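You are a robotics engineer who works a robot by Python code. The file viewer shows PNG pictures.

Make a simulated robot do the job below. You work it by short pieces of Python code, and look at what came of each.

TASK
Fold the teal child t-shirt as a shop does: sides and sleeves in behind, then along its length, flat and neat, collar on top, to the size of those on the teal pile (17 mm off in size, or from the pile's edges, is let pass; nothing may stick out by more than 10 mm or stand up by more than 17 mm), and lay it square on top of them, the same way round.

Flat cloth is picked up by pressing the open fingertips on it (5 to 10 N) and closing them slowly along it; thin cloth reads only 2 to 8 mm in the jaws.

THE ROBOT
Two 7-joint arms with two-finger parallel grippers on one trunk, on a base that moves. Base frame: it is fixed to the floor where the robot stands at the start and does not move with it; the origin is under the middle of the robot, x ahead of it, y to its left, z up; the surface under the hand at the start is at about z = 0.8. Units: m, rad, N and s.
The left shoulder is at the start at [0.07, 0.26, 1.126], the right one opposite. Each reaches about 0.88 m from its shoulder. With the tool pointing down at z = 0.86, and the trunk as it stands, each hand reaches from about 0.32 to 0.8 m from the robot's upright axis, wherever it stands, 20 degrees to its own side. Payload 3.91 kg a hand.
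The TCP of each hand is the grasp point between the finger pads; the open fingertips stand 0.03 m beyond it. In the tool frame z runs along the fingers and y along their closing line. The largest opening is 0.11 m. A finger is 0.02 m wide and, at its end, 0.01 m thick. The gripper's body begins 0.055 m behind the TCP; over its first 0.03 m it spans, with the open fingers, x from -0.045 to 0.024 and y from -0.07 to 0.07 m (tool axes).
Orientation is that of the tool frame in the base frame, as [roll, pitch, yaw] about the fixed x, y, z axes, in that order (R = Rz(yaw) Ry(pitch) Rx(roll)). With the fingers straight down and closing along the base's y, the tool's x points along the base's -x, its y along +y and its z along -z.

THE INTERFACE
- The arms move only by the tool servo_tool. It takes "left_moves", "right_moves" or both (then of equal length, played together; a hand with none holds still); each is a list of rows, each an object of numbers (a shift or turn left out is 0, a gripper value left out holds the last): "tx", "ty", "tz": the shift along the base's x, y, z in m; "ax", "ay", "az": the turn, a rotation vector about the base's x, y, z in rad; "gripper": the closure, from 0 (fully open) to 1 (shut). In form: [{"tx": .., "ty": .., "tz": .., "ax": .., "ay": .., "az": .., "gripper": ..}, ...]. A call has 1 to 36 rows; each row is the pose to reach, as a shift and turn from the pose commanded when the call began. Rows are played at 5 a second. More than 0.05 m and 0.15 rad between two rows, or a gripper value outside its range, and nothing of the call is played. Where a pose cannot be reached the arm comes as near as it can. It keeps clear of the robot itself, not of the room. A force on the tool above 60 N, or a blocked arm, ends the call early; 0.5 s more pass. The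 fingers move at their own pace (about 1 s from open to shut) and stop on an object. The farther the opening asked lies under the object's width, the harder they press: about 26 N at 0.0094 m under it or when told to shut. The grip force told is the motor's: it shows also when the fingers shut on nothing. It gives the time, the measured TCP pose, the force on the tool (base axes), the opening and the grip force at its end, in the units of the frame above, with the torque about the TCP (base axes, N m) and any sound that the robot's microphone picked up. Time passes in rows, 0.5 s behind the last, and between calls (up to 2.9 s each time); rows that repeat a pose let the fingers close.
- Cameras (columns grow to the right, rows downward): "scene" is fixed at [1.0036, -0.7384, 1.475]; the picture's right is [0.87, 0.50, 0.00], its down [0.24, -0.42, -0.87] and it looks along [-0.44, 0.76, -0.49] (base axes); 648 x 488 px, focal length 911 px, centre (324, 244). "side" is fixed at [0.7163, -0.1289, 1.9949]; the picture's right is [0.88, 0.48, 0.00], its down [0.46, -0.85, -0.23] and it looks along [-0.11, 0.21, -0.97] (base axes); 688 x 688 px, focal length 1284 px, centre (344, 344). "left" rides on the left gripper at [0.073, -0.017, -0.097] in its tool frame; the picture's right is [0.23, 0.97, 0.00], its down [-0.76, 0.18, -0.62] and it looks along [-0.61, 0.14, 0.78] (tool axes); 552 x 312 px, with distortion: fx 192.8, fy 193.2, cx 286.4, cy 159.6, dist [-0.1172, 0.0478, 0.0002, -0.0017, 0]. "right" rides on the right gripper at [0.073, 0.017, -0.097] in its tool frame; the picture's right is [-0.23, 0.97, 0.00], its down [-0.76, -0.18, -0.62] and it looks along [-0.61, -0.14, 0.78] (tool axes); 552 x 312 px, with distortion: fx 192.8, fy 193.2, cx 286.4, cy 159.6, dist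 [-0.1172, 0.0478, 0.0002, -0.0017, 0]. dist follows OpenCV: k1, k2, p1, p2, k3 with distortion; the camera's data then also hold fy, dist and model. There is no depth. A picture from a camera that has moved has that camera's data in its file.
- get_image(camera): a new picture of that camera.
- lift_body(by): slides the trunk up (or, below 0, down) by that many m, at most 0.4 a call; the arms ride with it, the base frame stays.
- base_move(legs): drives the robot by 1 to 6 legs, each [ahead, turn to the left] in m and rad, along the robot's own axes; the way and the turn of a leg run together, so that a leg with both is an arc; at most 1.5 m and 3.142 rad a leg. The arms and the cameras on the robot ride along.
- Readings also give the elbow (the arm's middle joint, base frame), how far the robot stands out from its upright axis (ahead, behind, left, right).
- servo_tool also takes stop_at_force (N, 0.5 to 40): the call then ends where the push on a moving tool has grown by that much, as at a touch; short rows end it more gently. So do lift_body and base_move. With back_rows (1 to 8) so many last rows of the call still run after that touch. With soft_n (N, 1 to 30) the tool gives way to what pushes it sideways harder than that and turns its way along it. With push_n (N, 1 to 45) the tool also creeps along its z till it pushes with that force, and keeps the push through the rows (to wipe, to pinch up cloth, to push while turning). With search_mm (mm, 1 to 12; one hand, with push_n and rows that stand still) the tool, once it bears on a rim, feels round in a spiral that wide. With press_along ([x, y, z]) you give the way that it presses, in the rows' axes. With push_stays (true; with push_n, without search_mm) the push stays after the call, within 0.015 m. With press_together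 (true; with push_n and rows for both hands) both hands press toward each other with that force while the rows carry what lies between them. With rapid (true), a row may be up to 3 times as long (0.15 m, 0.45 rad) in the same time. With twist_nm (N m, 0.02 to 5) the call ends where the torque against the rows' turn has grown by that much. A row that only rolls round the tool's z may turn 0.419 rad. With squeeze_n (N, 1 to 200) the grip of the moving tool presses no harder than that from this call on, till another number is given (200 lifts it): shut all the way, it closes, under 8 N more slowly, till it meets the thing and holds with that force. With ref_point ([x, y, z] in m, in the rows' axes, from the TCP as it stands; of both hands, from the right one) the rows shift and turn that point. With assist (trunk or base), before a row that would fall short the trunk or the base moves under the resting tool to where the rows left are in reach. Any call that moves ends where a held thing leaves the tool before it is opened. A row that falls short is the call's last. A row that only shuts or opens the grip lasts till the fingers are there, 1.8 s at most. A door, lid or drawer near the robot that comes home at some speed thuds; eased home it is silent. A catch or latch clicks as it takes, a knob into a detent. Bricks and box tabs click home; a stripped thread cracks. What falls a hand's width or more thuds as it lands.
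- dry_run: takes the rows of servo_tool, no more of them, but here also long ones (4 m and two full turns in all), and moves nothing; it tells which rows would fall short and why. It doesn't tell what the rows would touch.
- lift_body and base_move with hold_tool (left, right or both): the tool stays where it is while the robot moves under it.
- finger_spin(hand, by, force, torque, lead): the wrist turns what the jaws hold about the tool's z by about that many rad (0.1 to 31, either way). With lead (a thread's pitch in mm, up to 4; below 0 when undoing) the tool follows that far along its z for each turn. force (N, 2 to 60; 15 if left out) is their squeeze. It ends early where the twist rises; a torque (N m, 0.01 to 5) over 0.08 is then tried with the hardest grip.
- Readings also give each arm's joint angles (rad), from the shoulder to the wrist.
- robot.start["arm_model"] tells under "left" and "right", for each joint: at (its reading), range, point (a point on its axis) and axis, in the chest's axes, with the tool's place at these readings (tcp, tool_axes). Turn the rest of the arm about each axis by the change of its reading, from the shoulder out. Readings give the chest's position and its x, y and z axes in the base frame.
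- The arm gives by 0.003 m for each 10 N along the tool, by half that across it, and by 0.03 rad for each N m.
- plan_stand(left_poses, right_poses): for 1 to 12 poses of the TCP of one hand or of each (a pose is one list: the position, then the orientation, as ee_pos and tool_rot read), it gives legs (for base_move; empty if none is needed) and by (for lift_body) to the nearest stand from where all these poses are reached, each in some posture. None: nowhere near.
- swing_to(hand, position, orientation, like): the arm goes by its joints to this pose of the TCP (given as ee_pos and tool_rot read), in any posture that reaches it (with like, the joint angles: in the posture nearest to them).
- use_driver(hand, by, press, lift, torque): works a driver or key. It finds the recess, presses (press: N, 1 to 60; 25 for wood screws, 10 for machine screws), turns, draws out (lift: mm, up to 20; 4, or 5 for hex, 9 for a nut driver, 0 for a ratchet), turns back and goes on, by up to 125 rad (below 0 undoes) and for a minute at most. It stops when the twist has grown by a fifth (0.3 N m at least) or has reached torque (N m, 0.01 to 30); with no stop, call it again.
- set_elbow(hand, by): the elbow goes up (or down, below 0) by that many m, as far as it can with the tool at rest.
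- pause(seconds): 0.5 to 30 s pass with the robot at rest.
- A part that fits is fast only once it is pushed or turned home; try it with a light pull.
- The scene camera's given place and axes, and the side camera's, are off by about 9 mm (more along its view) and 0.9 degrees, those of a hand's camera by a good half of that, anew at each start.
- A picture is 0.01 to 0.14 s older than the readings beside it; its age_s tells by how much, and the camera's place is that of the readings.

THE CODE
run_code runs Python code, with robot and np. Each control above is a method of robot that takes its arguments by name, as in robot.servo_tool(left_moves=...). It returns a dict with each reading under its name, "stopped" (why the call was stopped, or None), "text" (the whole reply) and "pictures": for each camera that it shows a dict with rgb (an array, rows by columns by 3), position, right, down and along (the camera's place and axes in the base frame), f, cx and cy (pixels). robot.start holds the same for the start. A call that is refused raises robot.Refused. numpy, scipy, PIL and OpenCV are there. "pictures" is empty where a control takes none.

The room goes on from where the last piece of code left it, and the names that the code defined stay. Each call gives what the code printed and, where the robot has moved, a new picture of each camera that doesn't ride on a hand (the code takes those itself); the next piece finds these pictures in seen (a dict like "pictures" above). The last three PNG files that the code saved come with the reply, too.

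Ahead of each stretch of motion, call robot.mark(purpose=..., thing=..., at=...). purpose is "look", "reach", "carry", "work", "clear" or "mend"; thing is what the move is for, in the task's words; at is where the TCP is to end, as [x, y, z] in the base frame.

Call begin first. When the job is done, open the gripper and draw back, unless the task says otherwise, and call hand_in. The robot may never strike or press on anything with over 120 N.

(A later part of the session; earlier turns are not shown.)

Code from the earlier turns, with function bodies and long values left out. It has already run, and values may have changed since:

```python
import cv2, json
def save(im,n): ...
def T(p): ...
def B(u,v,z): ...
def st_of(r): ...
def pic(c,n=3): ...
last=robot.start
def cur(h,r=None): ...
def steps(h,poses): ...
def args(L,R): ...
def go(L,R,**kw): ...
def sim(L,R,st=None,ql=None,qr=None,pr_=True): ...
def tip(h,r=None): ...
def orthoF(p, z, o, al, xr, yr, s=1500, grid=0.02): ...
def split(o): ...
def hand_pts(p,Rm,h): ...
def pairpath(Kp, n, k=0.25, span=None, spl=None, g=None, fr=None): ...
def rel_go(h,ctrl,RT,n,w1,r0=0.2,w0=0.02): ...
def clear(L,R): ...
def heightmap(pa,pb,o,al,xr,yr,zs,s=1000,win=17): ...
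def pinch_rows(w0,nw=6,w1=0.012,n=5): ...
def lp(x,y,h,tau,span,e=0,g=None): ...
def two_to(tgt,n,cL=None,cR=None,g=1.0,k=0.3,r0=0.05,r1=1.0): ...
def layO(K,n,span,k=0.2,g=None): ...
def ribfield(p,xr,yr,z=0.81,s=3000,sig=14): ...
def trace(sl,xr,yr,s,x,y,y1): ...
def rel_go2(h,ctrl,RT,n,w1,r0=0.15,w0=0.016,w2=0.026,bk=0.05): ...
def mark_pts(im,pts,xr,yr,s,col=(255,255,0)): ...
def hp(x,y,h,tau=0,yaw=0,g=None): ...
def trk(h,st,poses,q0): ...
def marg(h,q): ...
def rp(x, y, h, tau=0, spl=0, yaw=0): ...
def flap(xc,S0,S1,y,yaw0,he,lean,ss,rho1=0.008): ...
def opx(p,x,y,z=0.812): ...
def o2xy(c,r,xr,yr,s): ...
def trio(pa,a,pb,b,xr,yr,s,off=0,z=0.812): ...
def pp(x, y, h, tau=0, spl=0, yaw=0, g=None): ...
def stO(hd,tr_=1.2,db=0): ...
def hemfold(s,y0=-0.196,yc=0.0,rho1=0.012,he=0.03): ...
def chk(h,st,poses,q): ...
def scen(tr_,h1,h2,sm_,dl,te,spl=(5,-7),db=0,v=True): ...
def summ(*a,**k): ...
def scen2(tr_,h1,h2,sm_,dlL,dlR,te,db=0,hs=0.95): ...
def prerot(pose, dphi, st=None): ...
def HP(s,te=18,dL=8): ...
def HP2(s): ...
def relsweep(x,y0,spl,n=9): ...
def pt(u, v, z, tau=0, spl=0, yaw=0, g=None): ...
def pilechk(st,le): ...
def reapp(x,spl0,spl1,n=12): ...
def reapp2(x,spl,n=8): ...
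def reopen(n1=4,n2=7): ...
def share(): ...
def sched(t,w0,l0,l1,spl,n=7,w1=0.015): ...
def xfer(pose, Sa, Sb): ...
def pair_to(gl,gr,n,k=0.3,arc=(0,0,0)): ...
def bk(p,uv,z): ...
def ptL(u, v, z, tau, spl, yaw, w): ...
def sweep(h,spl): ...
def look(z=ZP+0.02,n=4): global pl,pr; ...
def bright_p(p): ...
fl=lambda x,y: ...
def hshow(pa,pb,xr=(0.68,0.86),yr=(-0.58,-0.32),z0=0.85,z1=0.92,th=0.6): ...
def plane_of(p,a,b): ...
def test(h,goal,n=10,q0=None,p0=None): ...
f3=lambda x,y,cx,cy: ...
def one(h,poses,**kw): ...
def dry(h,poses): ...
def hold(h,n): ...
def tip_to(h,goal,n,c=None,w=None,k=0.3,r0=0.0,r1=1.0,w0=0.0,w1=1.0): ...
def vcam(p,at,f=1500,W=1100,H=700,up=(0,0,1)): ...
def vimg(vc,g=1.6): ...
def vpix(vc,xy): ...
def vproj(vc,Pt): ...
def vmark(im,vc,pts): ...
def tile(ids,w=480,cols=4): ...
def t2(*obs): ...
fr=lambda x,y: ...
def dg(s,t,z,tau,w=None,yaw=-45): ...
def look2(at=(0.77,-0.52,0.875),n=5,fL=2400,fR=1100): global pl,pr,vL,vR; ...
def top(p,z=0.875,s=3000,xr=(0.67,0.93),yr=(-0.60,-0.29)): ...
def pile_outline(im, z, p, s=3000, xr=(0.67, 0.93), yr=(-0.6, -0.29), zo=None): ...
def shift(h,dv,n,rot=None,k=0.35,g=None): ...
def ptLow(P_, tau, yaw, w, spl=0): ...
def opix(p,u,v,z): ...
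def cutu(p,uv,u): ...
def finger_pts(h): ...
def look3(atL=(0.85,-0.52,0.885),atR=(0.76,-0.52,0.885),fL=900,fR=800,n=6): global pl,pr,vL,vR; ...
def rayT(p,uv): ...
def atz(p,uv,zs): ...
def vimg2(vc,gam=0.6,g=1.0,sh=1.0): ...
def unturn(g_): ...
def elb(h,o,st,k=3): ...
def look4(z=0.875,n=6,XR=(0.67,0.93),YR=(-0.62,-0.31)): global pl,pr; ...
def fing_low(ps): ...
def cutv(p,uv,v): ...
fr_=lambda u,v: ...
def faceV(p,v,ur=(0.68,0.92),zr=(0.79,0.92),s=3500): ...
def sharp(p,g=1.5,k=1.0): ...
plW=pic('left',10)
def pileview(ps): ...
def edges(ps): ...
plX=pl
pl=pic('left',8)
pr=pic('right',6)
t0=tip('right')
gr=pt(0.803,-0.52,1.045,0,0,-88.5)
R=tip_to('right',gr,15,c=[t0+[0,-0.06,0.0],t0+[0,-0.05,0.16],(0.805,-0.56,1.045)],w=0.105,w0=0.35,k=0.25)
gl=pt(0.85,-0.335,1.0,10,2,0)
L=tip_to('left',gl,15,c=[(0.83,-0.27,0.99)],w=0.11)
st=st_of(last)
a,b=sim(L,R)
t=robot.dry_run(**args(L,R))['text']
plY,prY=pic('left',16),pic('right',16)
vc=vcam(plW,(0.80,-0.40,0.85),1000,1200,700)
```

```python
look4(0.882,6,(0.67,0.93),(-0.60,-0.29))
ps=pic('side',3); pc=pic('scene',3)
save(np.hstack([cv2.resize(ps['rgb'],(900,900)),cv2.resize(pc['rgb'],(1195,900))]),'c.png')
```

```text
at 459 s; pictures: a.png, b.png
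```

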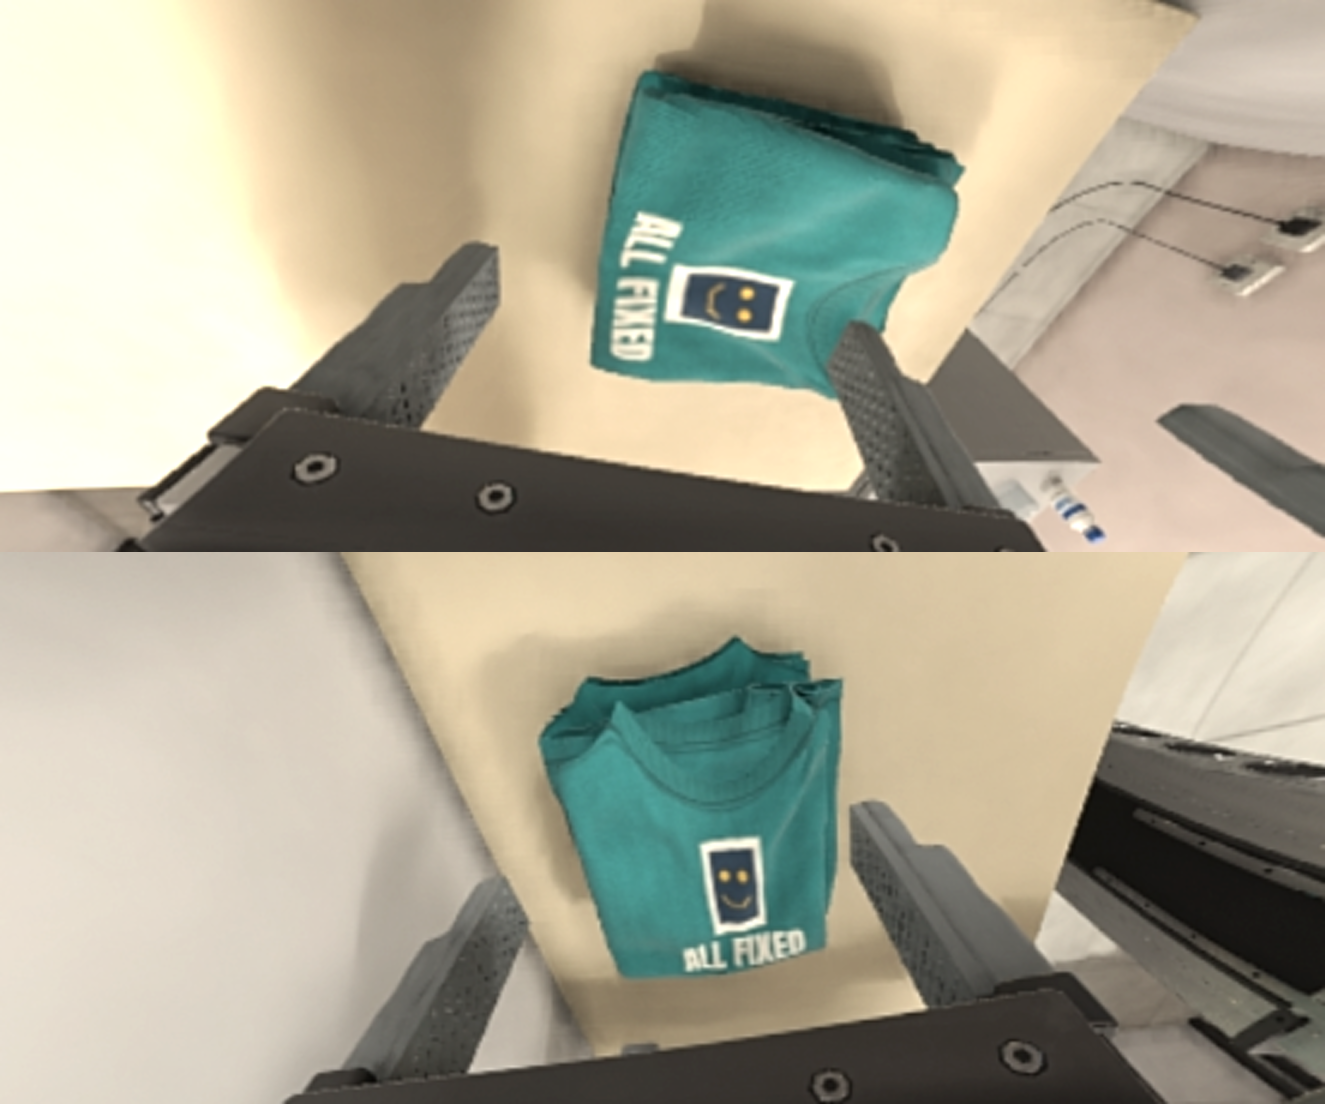

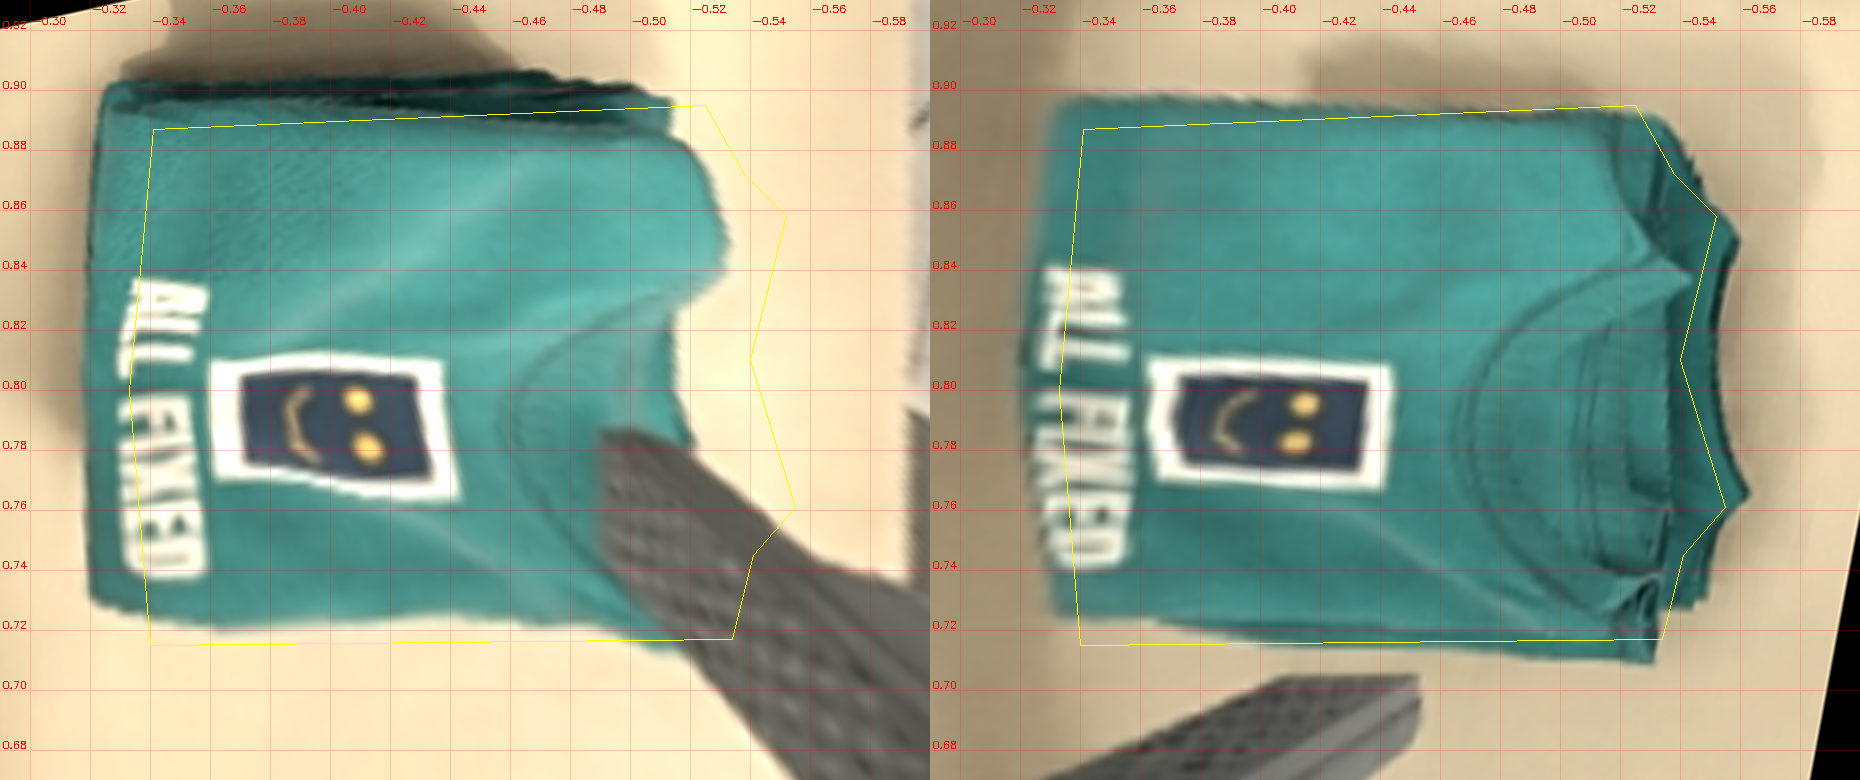

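```python
save(np.hstack([cv2.resize(ps['rgb'],(900,900)),cv2.resize(pc['rgb'],(1195,900))]),'a.png')
save(hshow(pl,pr,(0.69,0.92),(-0.57,-0.30),0.86,0.91),'b.png')
```

```text
at 459 s; pictures: b.png
```

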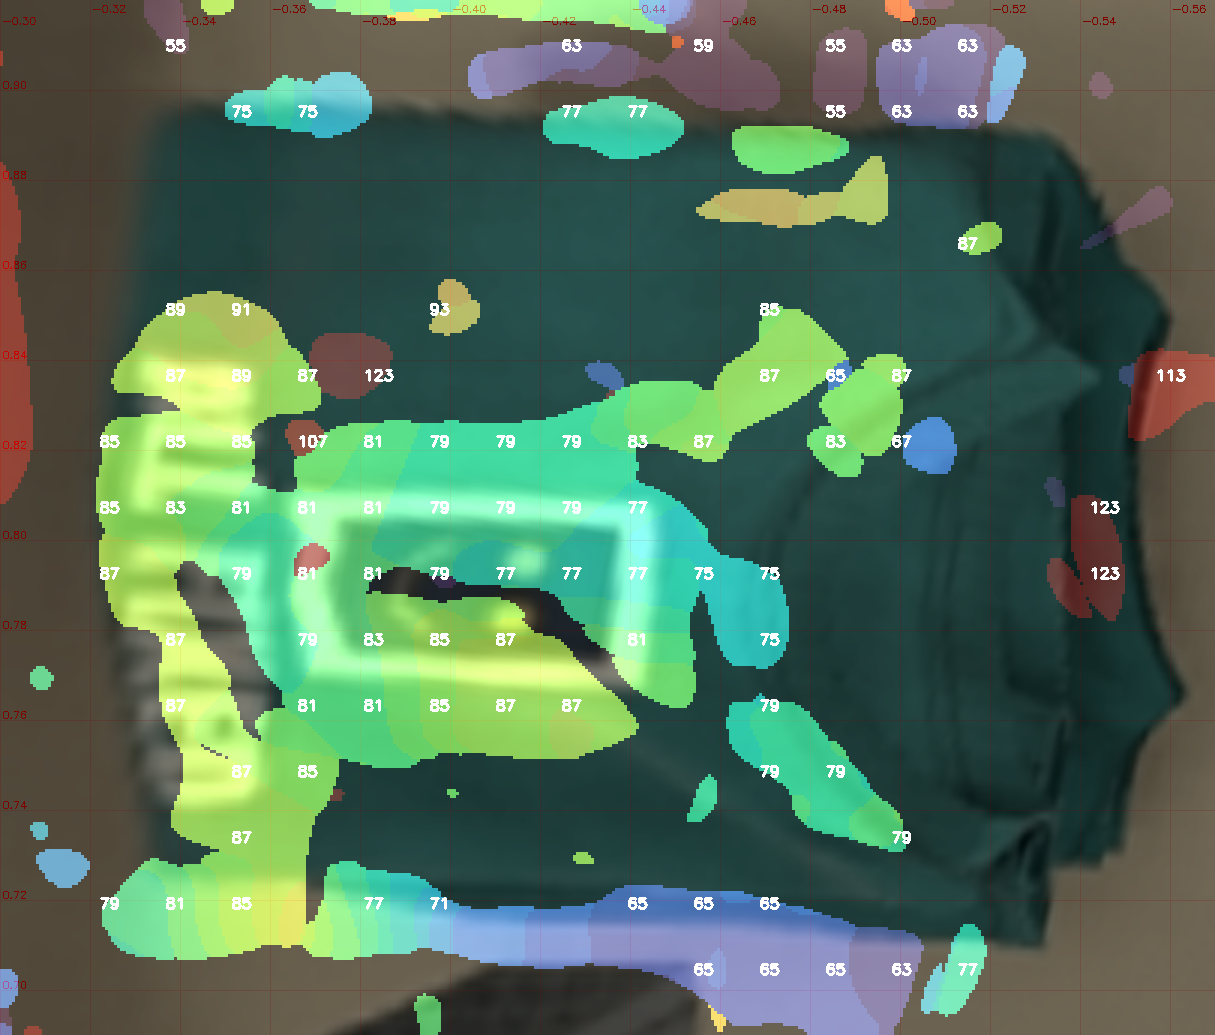

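```python
save(ps['rgb'],'a.png'); save(pc['rgb'],'b.png')
```

```text
at 459 s; pictures: a.png, b.png
```

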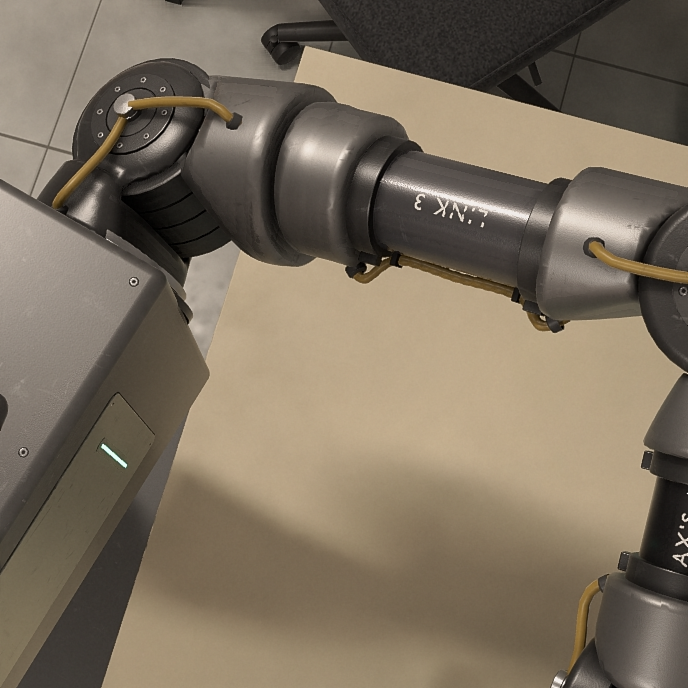

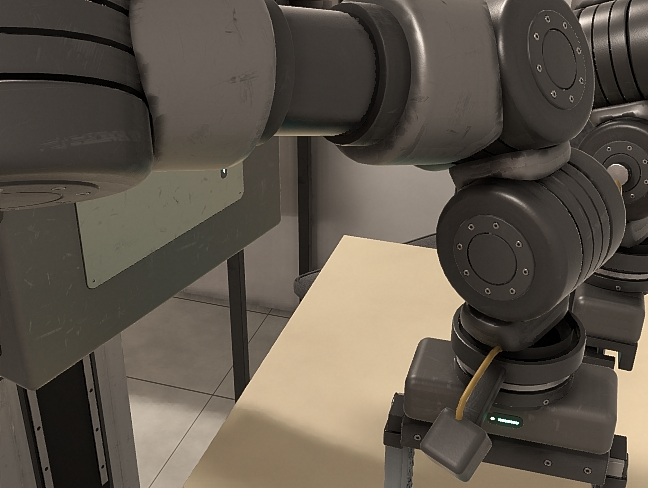

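```python
pl=pic('left',16); pr=pic('right',16)
print(T(np.array(pl['position'])),T(np.array(pr['position'])))
def enh(im,g=1.0):
    x=im.astype(np.float32); y=x[...,1]; 
    y=np.clip((y-20)/(170-20),0,1)**g*255
    return np.dstack([y]*3).astype(np.uint8)
a=pr['rgb'][20:190,210:370]; b=pl['rgb'][15:185,235:415]
save(cv2.resize(enh(a),None,fx=7,fy=7,interpolation=cv2.INTER_CUBIC),'a.png'); save(cv2.resize(enh(b),None,fx=7,fy=7,interpolation=cv2.INTER_CUBIC),'b.png')
```

```text
[ 0.928 -0.296  1.119] [ 0.788 -0.592  1.173]
at 459 s; pictures: a.png, b.png
```

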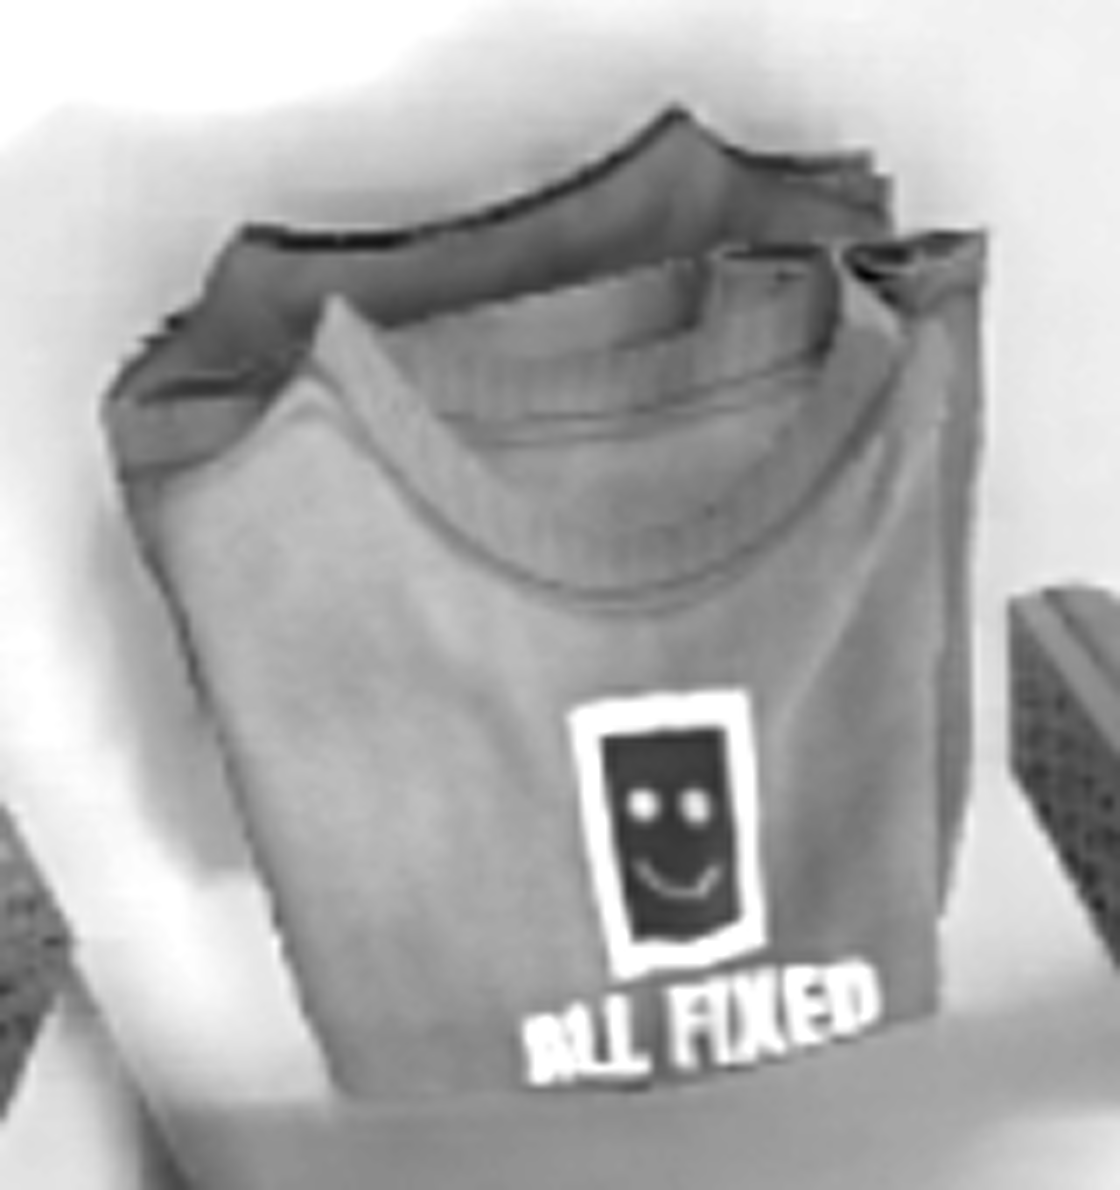

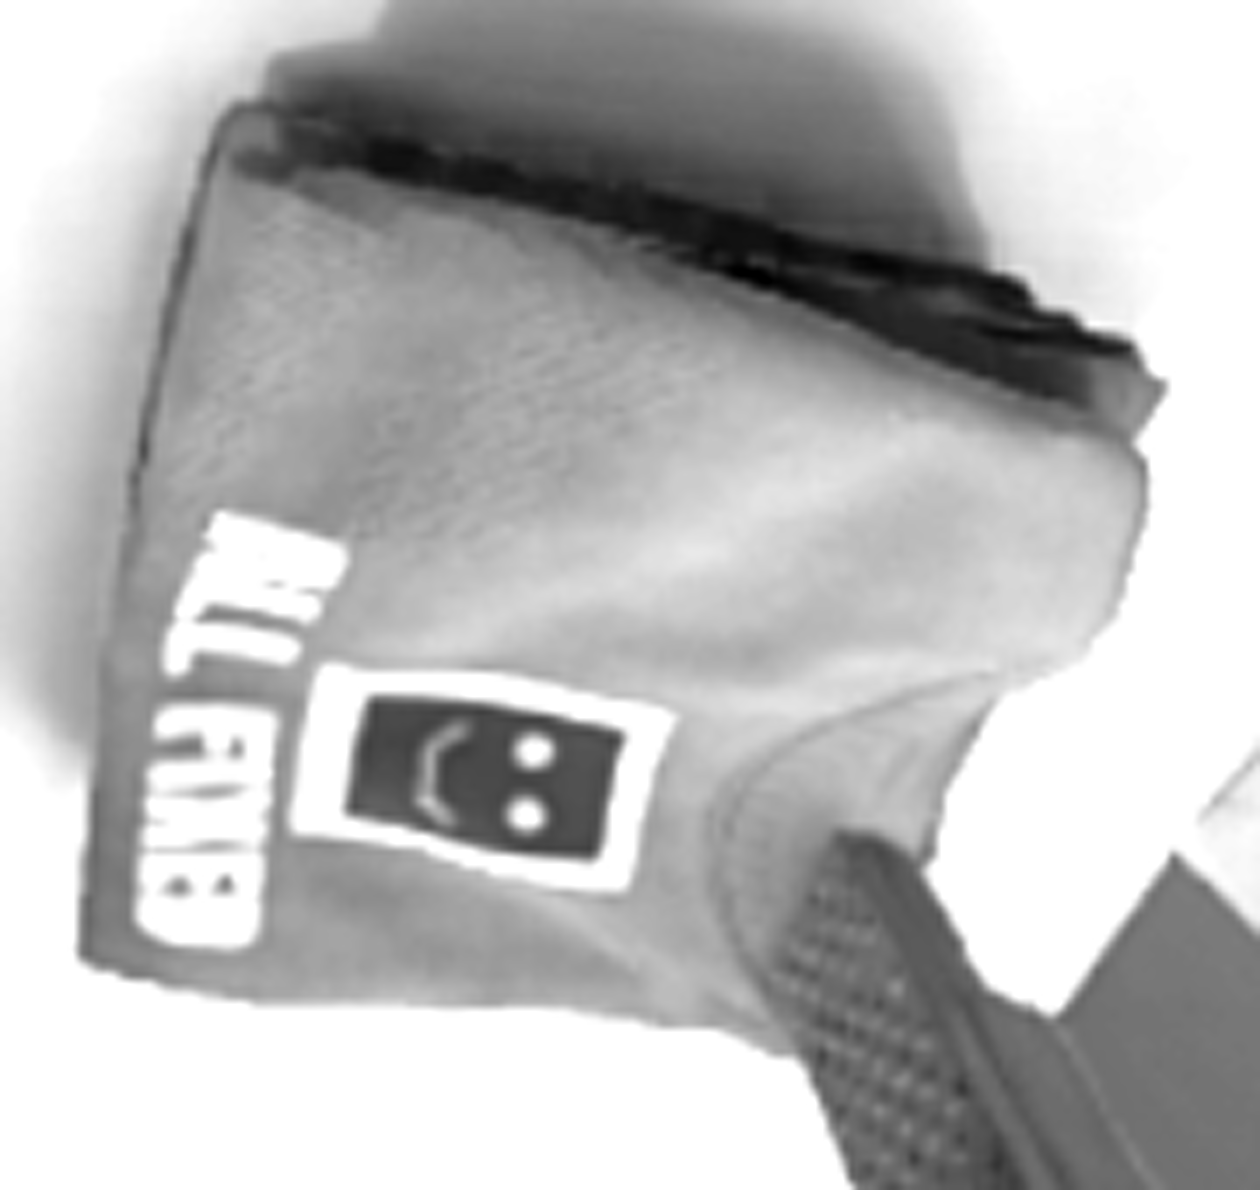

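```python
plZ,prZ=pl,pr
goalR=pt(0.804,-0.465,0.905,0,0,-88.5)
print(goalR[1].round(2), cur('right')[1].round(2))
R=tip_to('right',goalR,6,w=0.108)
goalL=pt(0.85,-0.30,1.0,14,0,0)
L=tip_to('left',goalL,6)
print(steps('right',R),steps('left',L)); print(clear(L,R)); a,b=sim(L,R)
print(clear(hold('left',6),R))
print(robot.dry_run(**args(L,R))['text'])
```

```text
[[ 0.03 -1.    0.  ]
 [-1.   -0.03  0.  ]
 [ 0.    0.   -1.  ]] [[ 0.02 -1.   -0.  ]
 [-1.   -0.02 -0.  ]
 [ 0.    0.   -1.  ]]
(np.float64(0.03245892858923614), 0.0014110358292017276) (np.float64(0.00804308188318818), 0.016710568062938434)
[0.085, 0.079, 0.076, 0.076, 0.073, 0.07]
Lerr 0.0 Rerr 0.0 armdist 0.178 q end [ 1.96  0.36 -1.86  1.9  -1.07  0.24  0.27] [ 1.85  0.2  -2.02  1.78 -1.14  0.19  1.28]
[0.082, 0.067, 0.056, 0.047, 0.038, 0.032]
every row is in reach
at 459 s; pictures: scene, side
```

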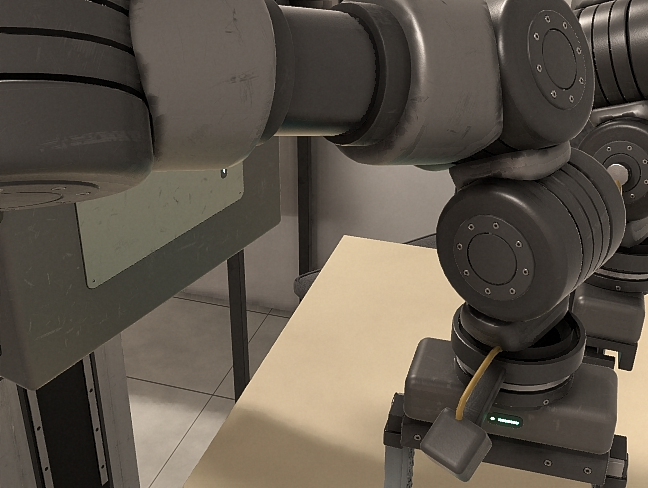

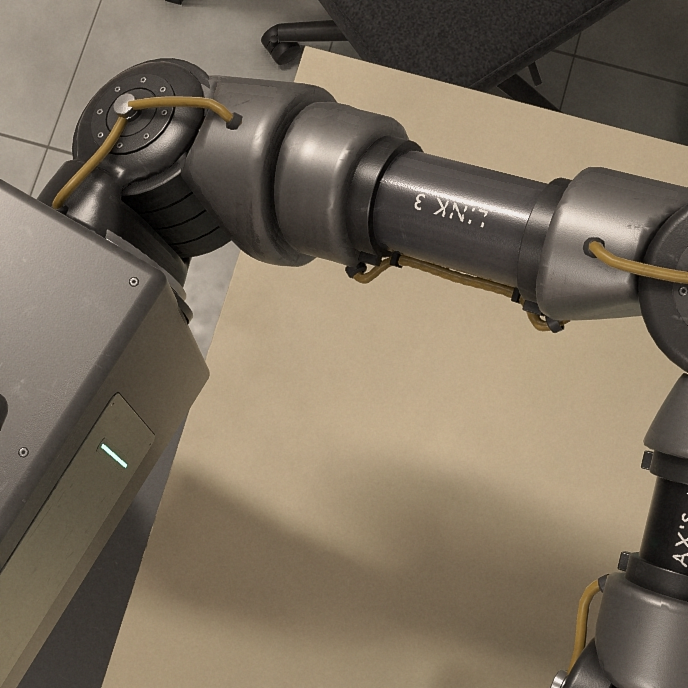

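```python
robot.mark(purpose='reach',thing='top of the folded teal t-shirt, to smooth it toward the collar',at=B(0.804,-0.465,0.908).tolist())
R=tip_to('right',pt(0.804,-0.465,0.897,0,0,-88.5),6,w=0.108); L=tip_to('left',goalL,6)
r=go(L,R)
F0=np.array(last['right_ft_force'])
r=one('right',shift('right',(0,0,-0.022),10,k=0.0),stop_at_force=2.0)
print(tip('right'),np.array(last['right_ft_force'])-F0)
look4(0.882,6,(0.67,0.93),(-0.60,-0.29))
```

```text
t=461.0 stopped=None stand [ 0.343 -0.245 -0.255  1.201]
  left T [ 0.85  -0.293  1.029] rot [2.897, 0.0, 0.213] F [-0.1, -0.6, 0.6] w 0.1081 g 0.0 q [ 2.    0.35 -1.91  1.91 -1.02  0.25  0.29]
  right T [ 0.804 -0.465  0.926] rot [-3.14, 0.0, -1.326] F [0.3, -0.3, -0.5] w 0.1067 g 0.0 q [ 1.84  0.19 -2.04  1.78 -1.11  0.18  1.28]
code15:34: RuntimeWarning: divide by zero encountered in divide
  t=(np.arange(n)+0.5)/n; v=np.minimum(1,np.minimum(t,1-t)/k+0.1); s=np.cumsum(v); return s/s[-1]
t=463.5 stopped=None stand [ 0.343 -0.245 -0.255  1.201]
  left T [ 0.85  -0.293  1.029] rot [2.899, 0.0, 0.213] F [-0.2, -0.4, 0.8] w 0.1081 g 0.1 q [ 2.    0.35 -1.91  1.91 -1.02  0.25  0.29]
  right T [ 0.804 -0.466  0.906] rot [-3.138, -0.002, -1.326] F [0.1, -0.3, 1.5] w 0.1067 g 0.0 q [ 1.8   0.19 -2.06  1.77 -1.1   0.13  1.27]
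[ 0.805 -0.466  0.876] [-0.2  0.   2. ]
at 464 s; pictures: scene, side, a.png, b.png
```

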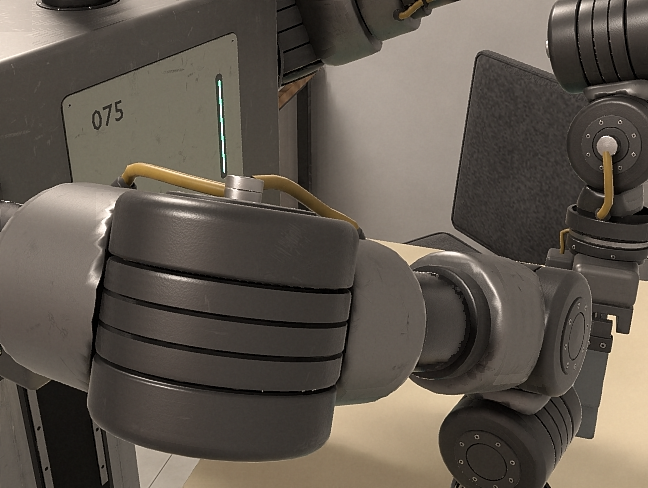

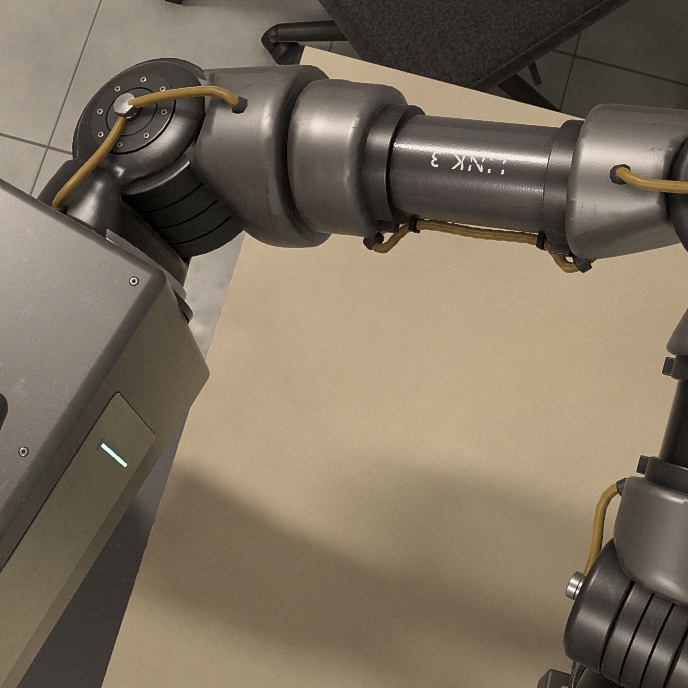

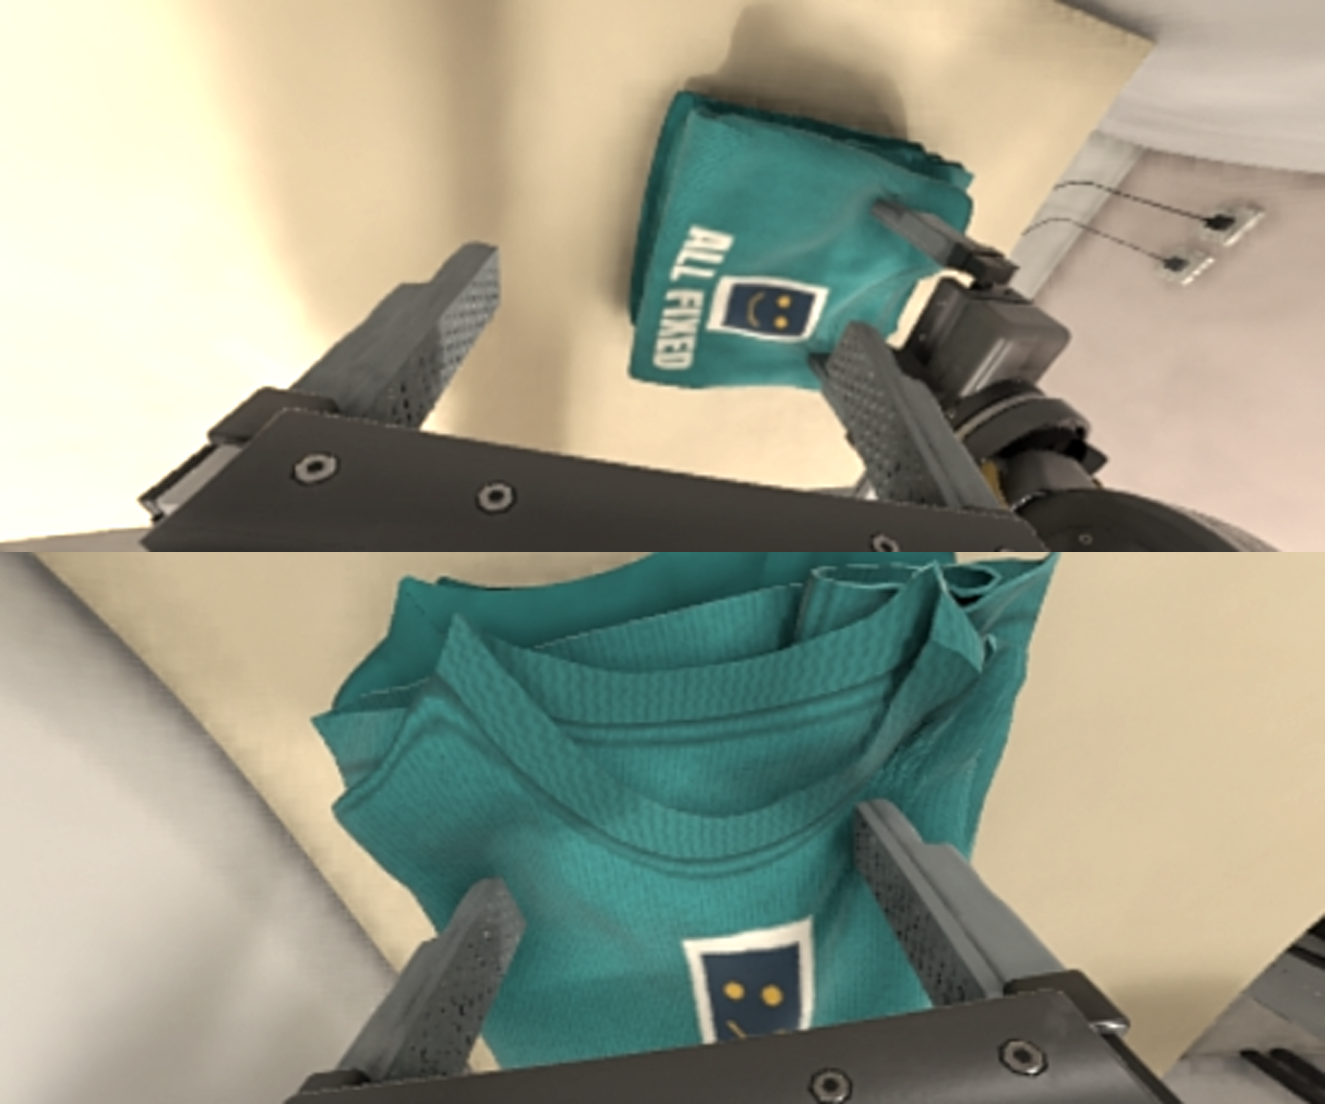

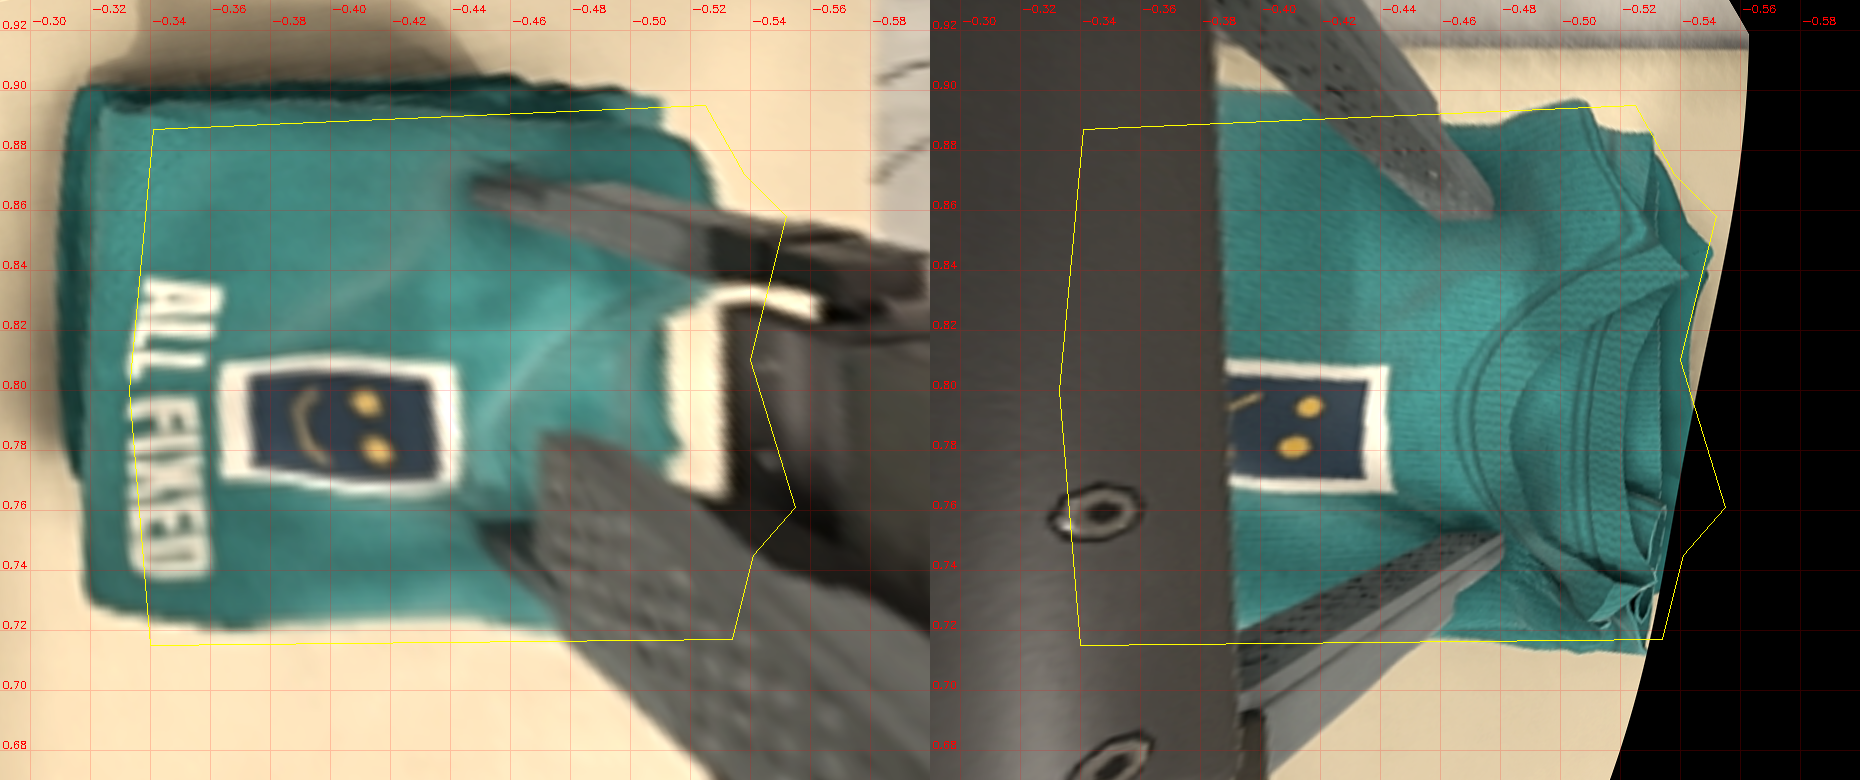

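```python
plA1,prA1=pl,pr
robot.mark(purpose='work',thing='folded teal t-shirt: stroke the top half toward the collar',at=B(0.806,-0.486,0.906).tolist())
r=one('right',shift('right',(0.002,-0.020,-0.0003),7))
print(tip('right'),np.array(last['right_ft_force'])-F0)
look4(0.882,6,(0.67,0.93),(-0.60,-0.29))
```

```text
t=465.4 stopped=None stand [ 0.343 -0.245 -0.255  1.201]
  left T [ 0.85  -0.293  1.029] rot [2.899, 0.0, 0.213] F [0.0, -0.6, 0.8] w 0.1081 g 0.0 q [ 2.    0.35 -1.91  1.91 -1.02  0.25  0.29]
  right T [ 0.806 -0.484  0.905] rot [-3.138, 0.0, -1.326] F [-0.2, 1.4, 0.7] w 0.1067 g 0.0 q [ 1.8   0.23 -2.07  1.77 -1.09  0.14  1.23]
[ 0.806 -0.484  0.875] [-0.5  1.7  1.2]
at 467 s; pictures: scene, side, a.png, b.png
```

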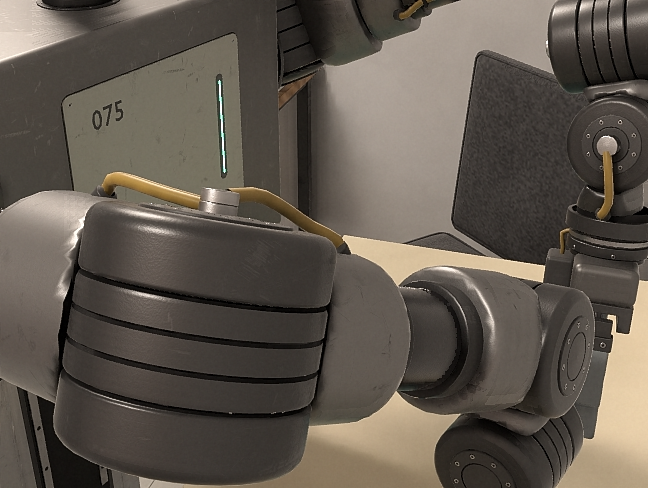

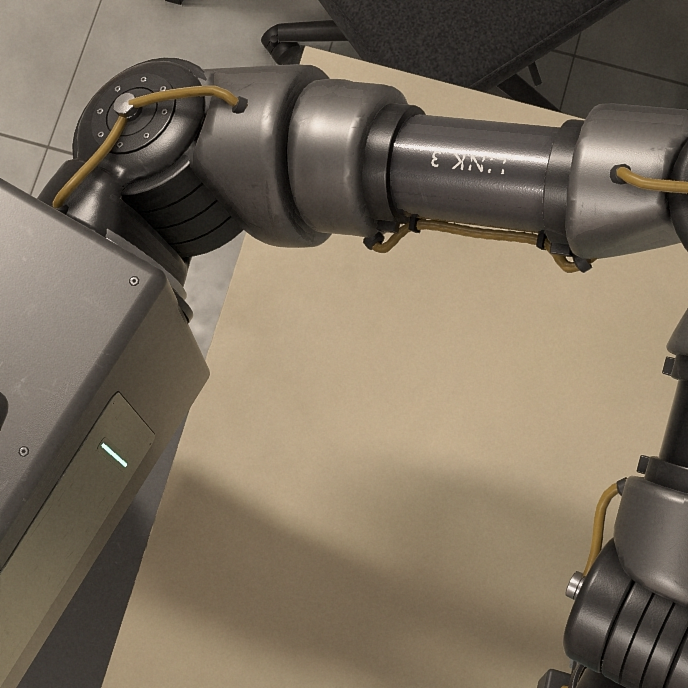

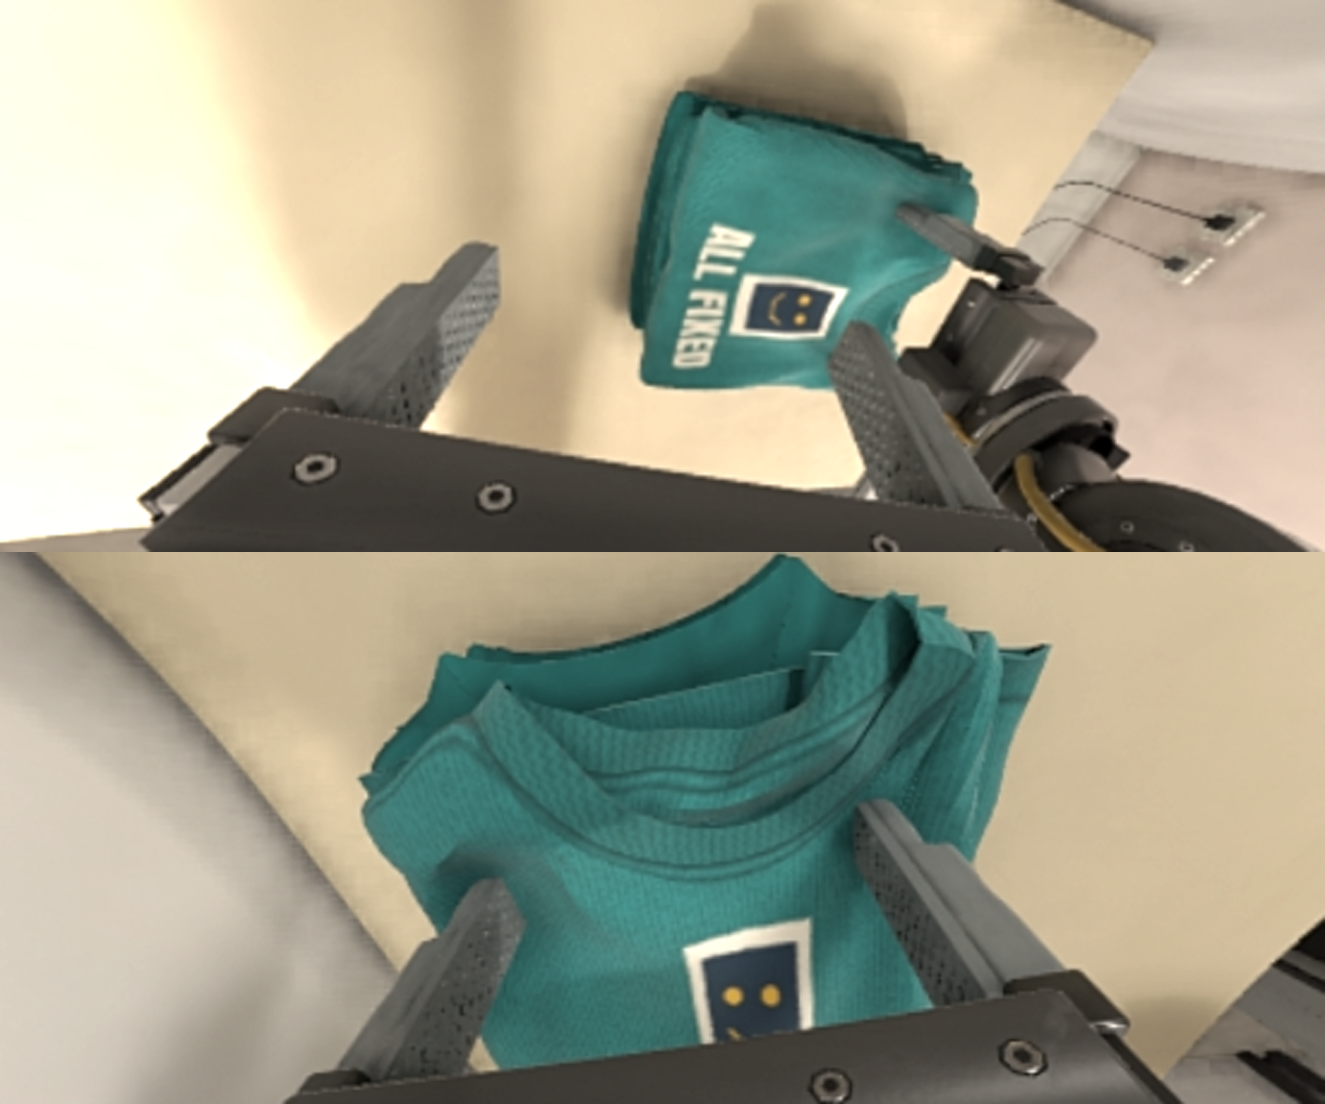

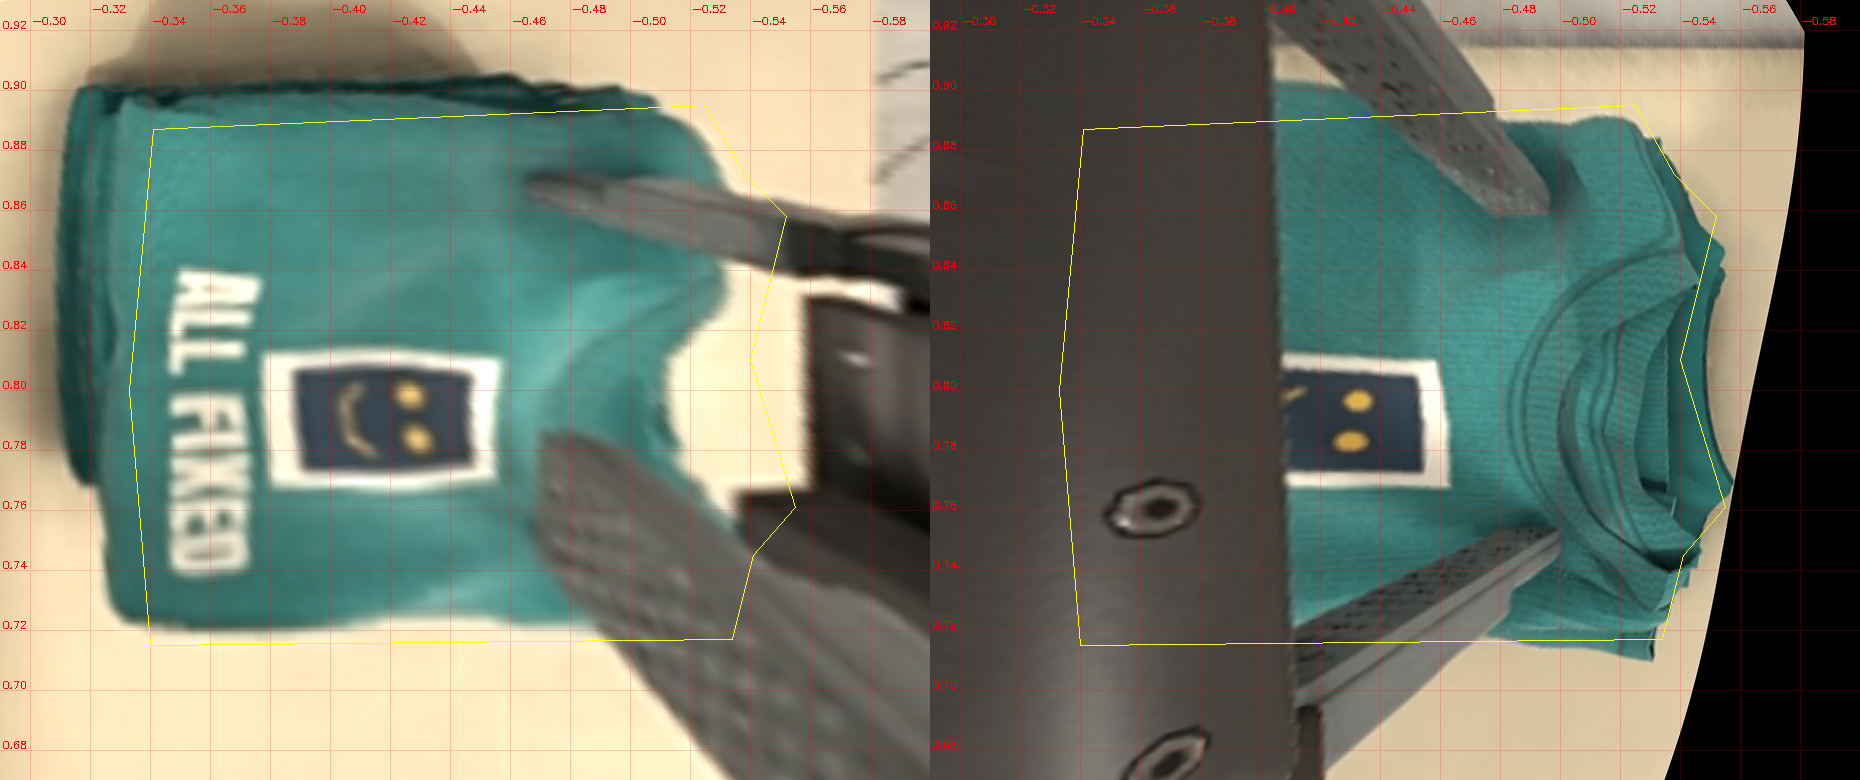

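```python
plA2,prA2=pl,pr
robot.mark(purpose='reach',thing='shoulders of the folded teal t-shirt, to smooth them',at=B(0.806,-0.492,0.95).tolist())
r=one('right',tip_to('right',pt(0.806,-0.494,0.918,0,0,-88.5),4,c=[(0.806,-0.485,0.90)]))
print(tip('right'),np.array(last['right_ft_force'])-F0)
look4(0.882,8,(0.67,0.93),(-0.60,-0.29))
```

```text
t=468.0 stopped=None stand [ 0.343 -0.245 -0.255  1.2  ]
  left T [ 0.85  -0.293  1.029] rot [2.899, 0.0, 0.213] F [0.0, -0.5, 0.7] w 0.1081 g 0.0 q [ 2.    0.35 -1.91  1.91 -1.02  0.26  0.29]
  right T [ 0.806 -0.495  0.947] rot [3.136, -0.002, -1.335] F [0.2, -0.4, -0.4] w 0.1067 g 0.0 q [ 1.89  0.26 -2.05  1.79 -1.13  0.22  1.23]
[ 0.806 -0.495  0.917] [-0.1 -0.1  0.1]
at 468 s; pictures: scene, side, a.png, b.png
```

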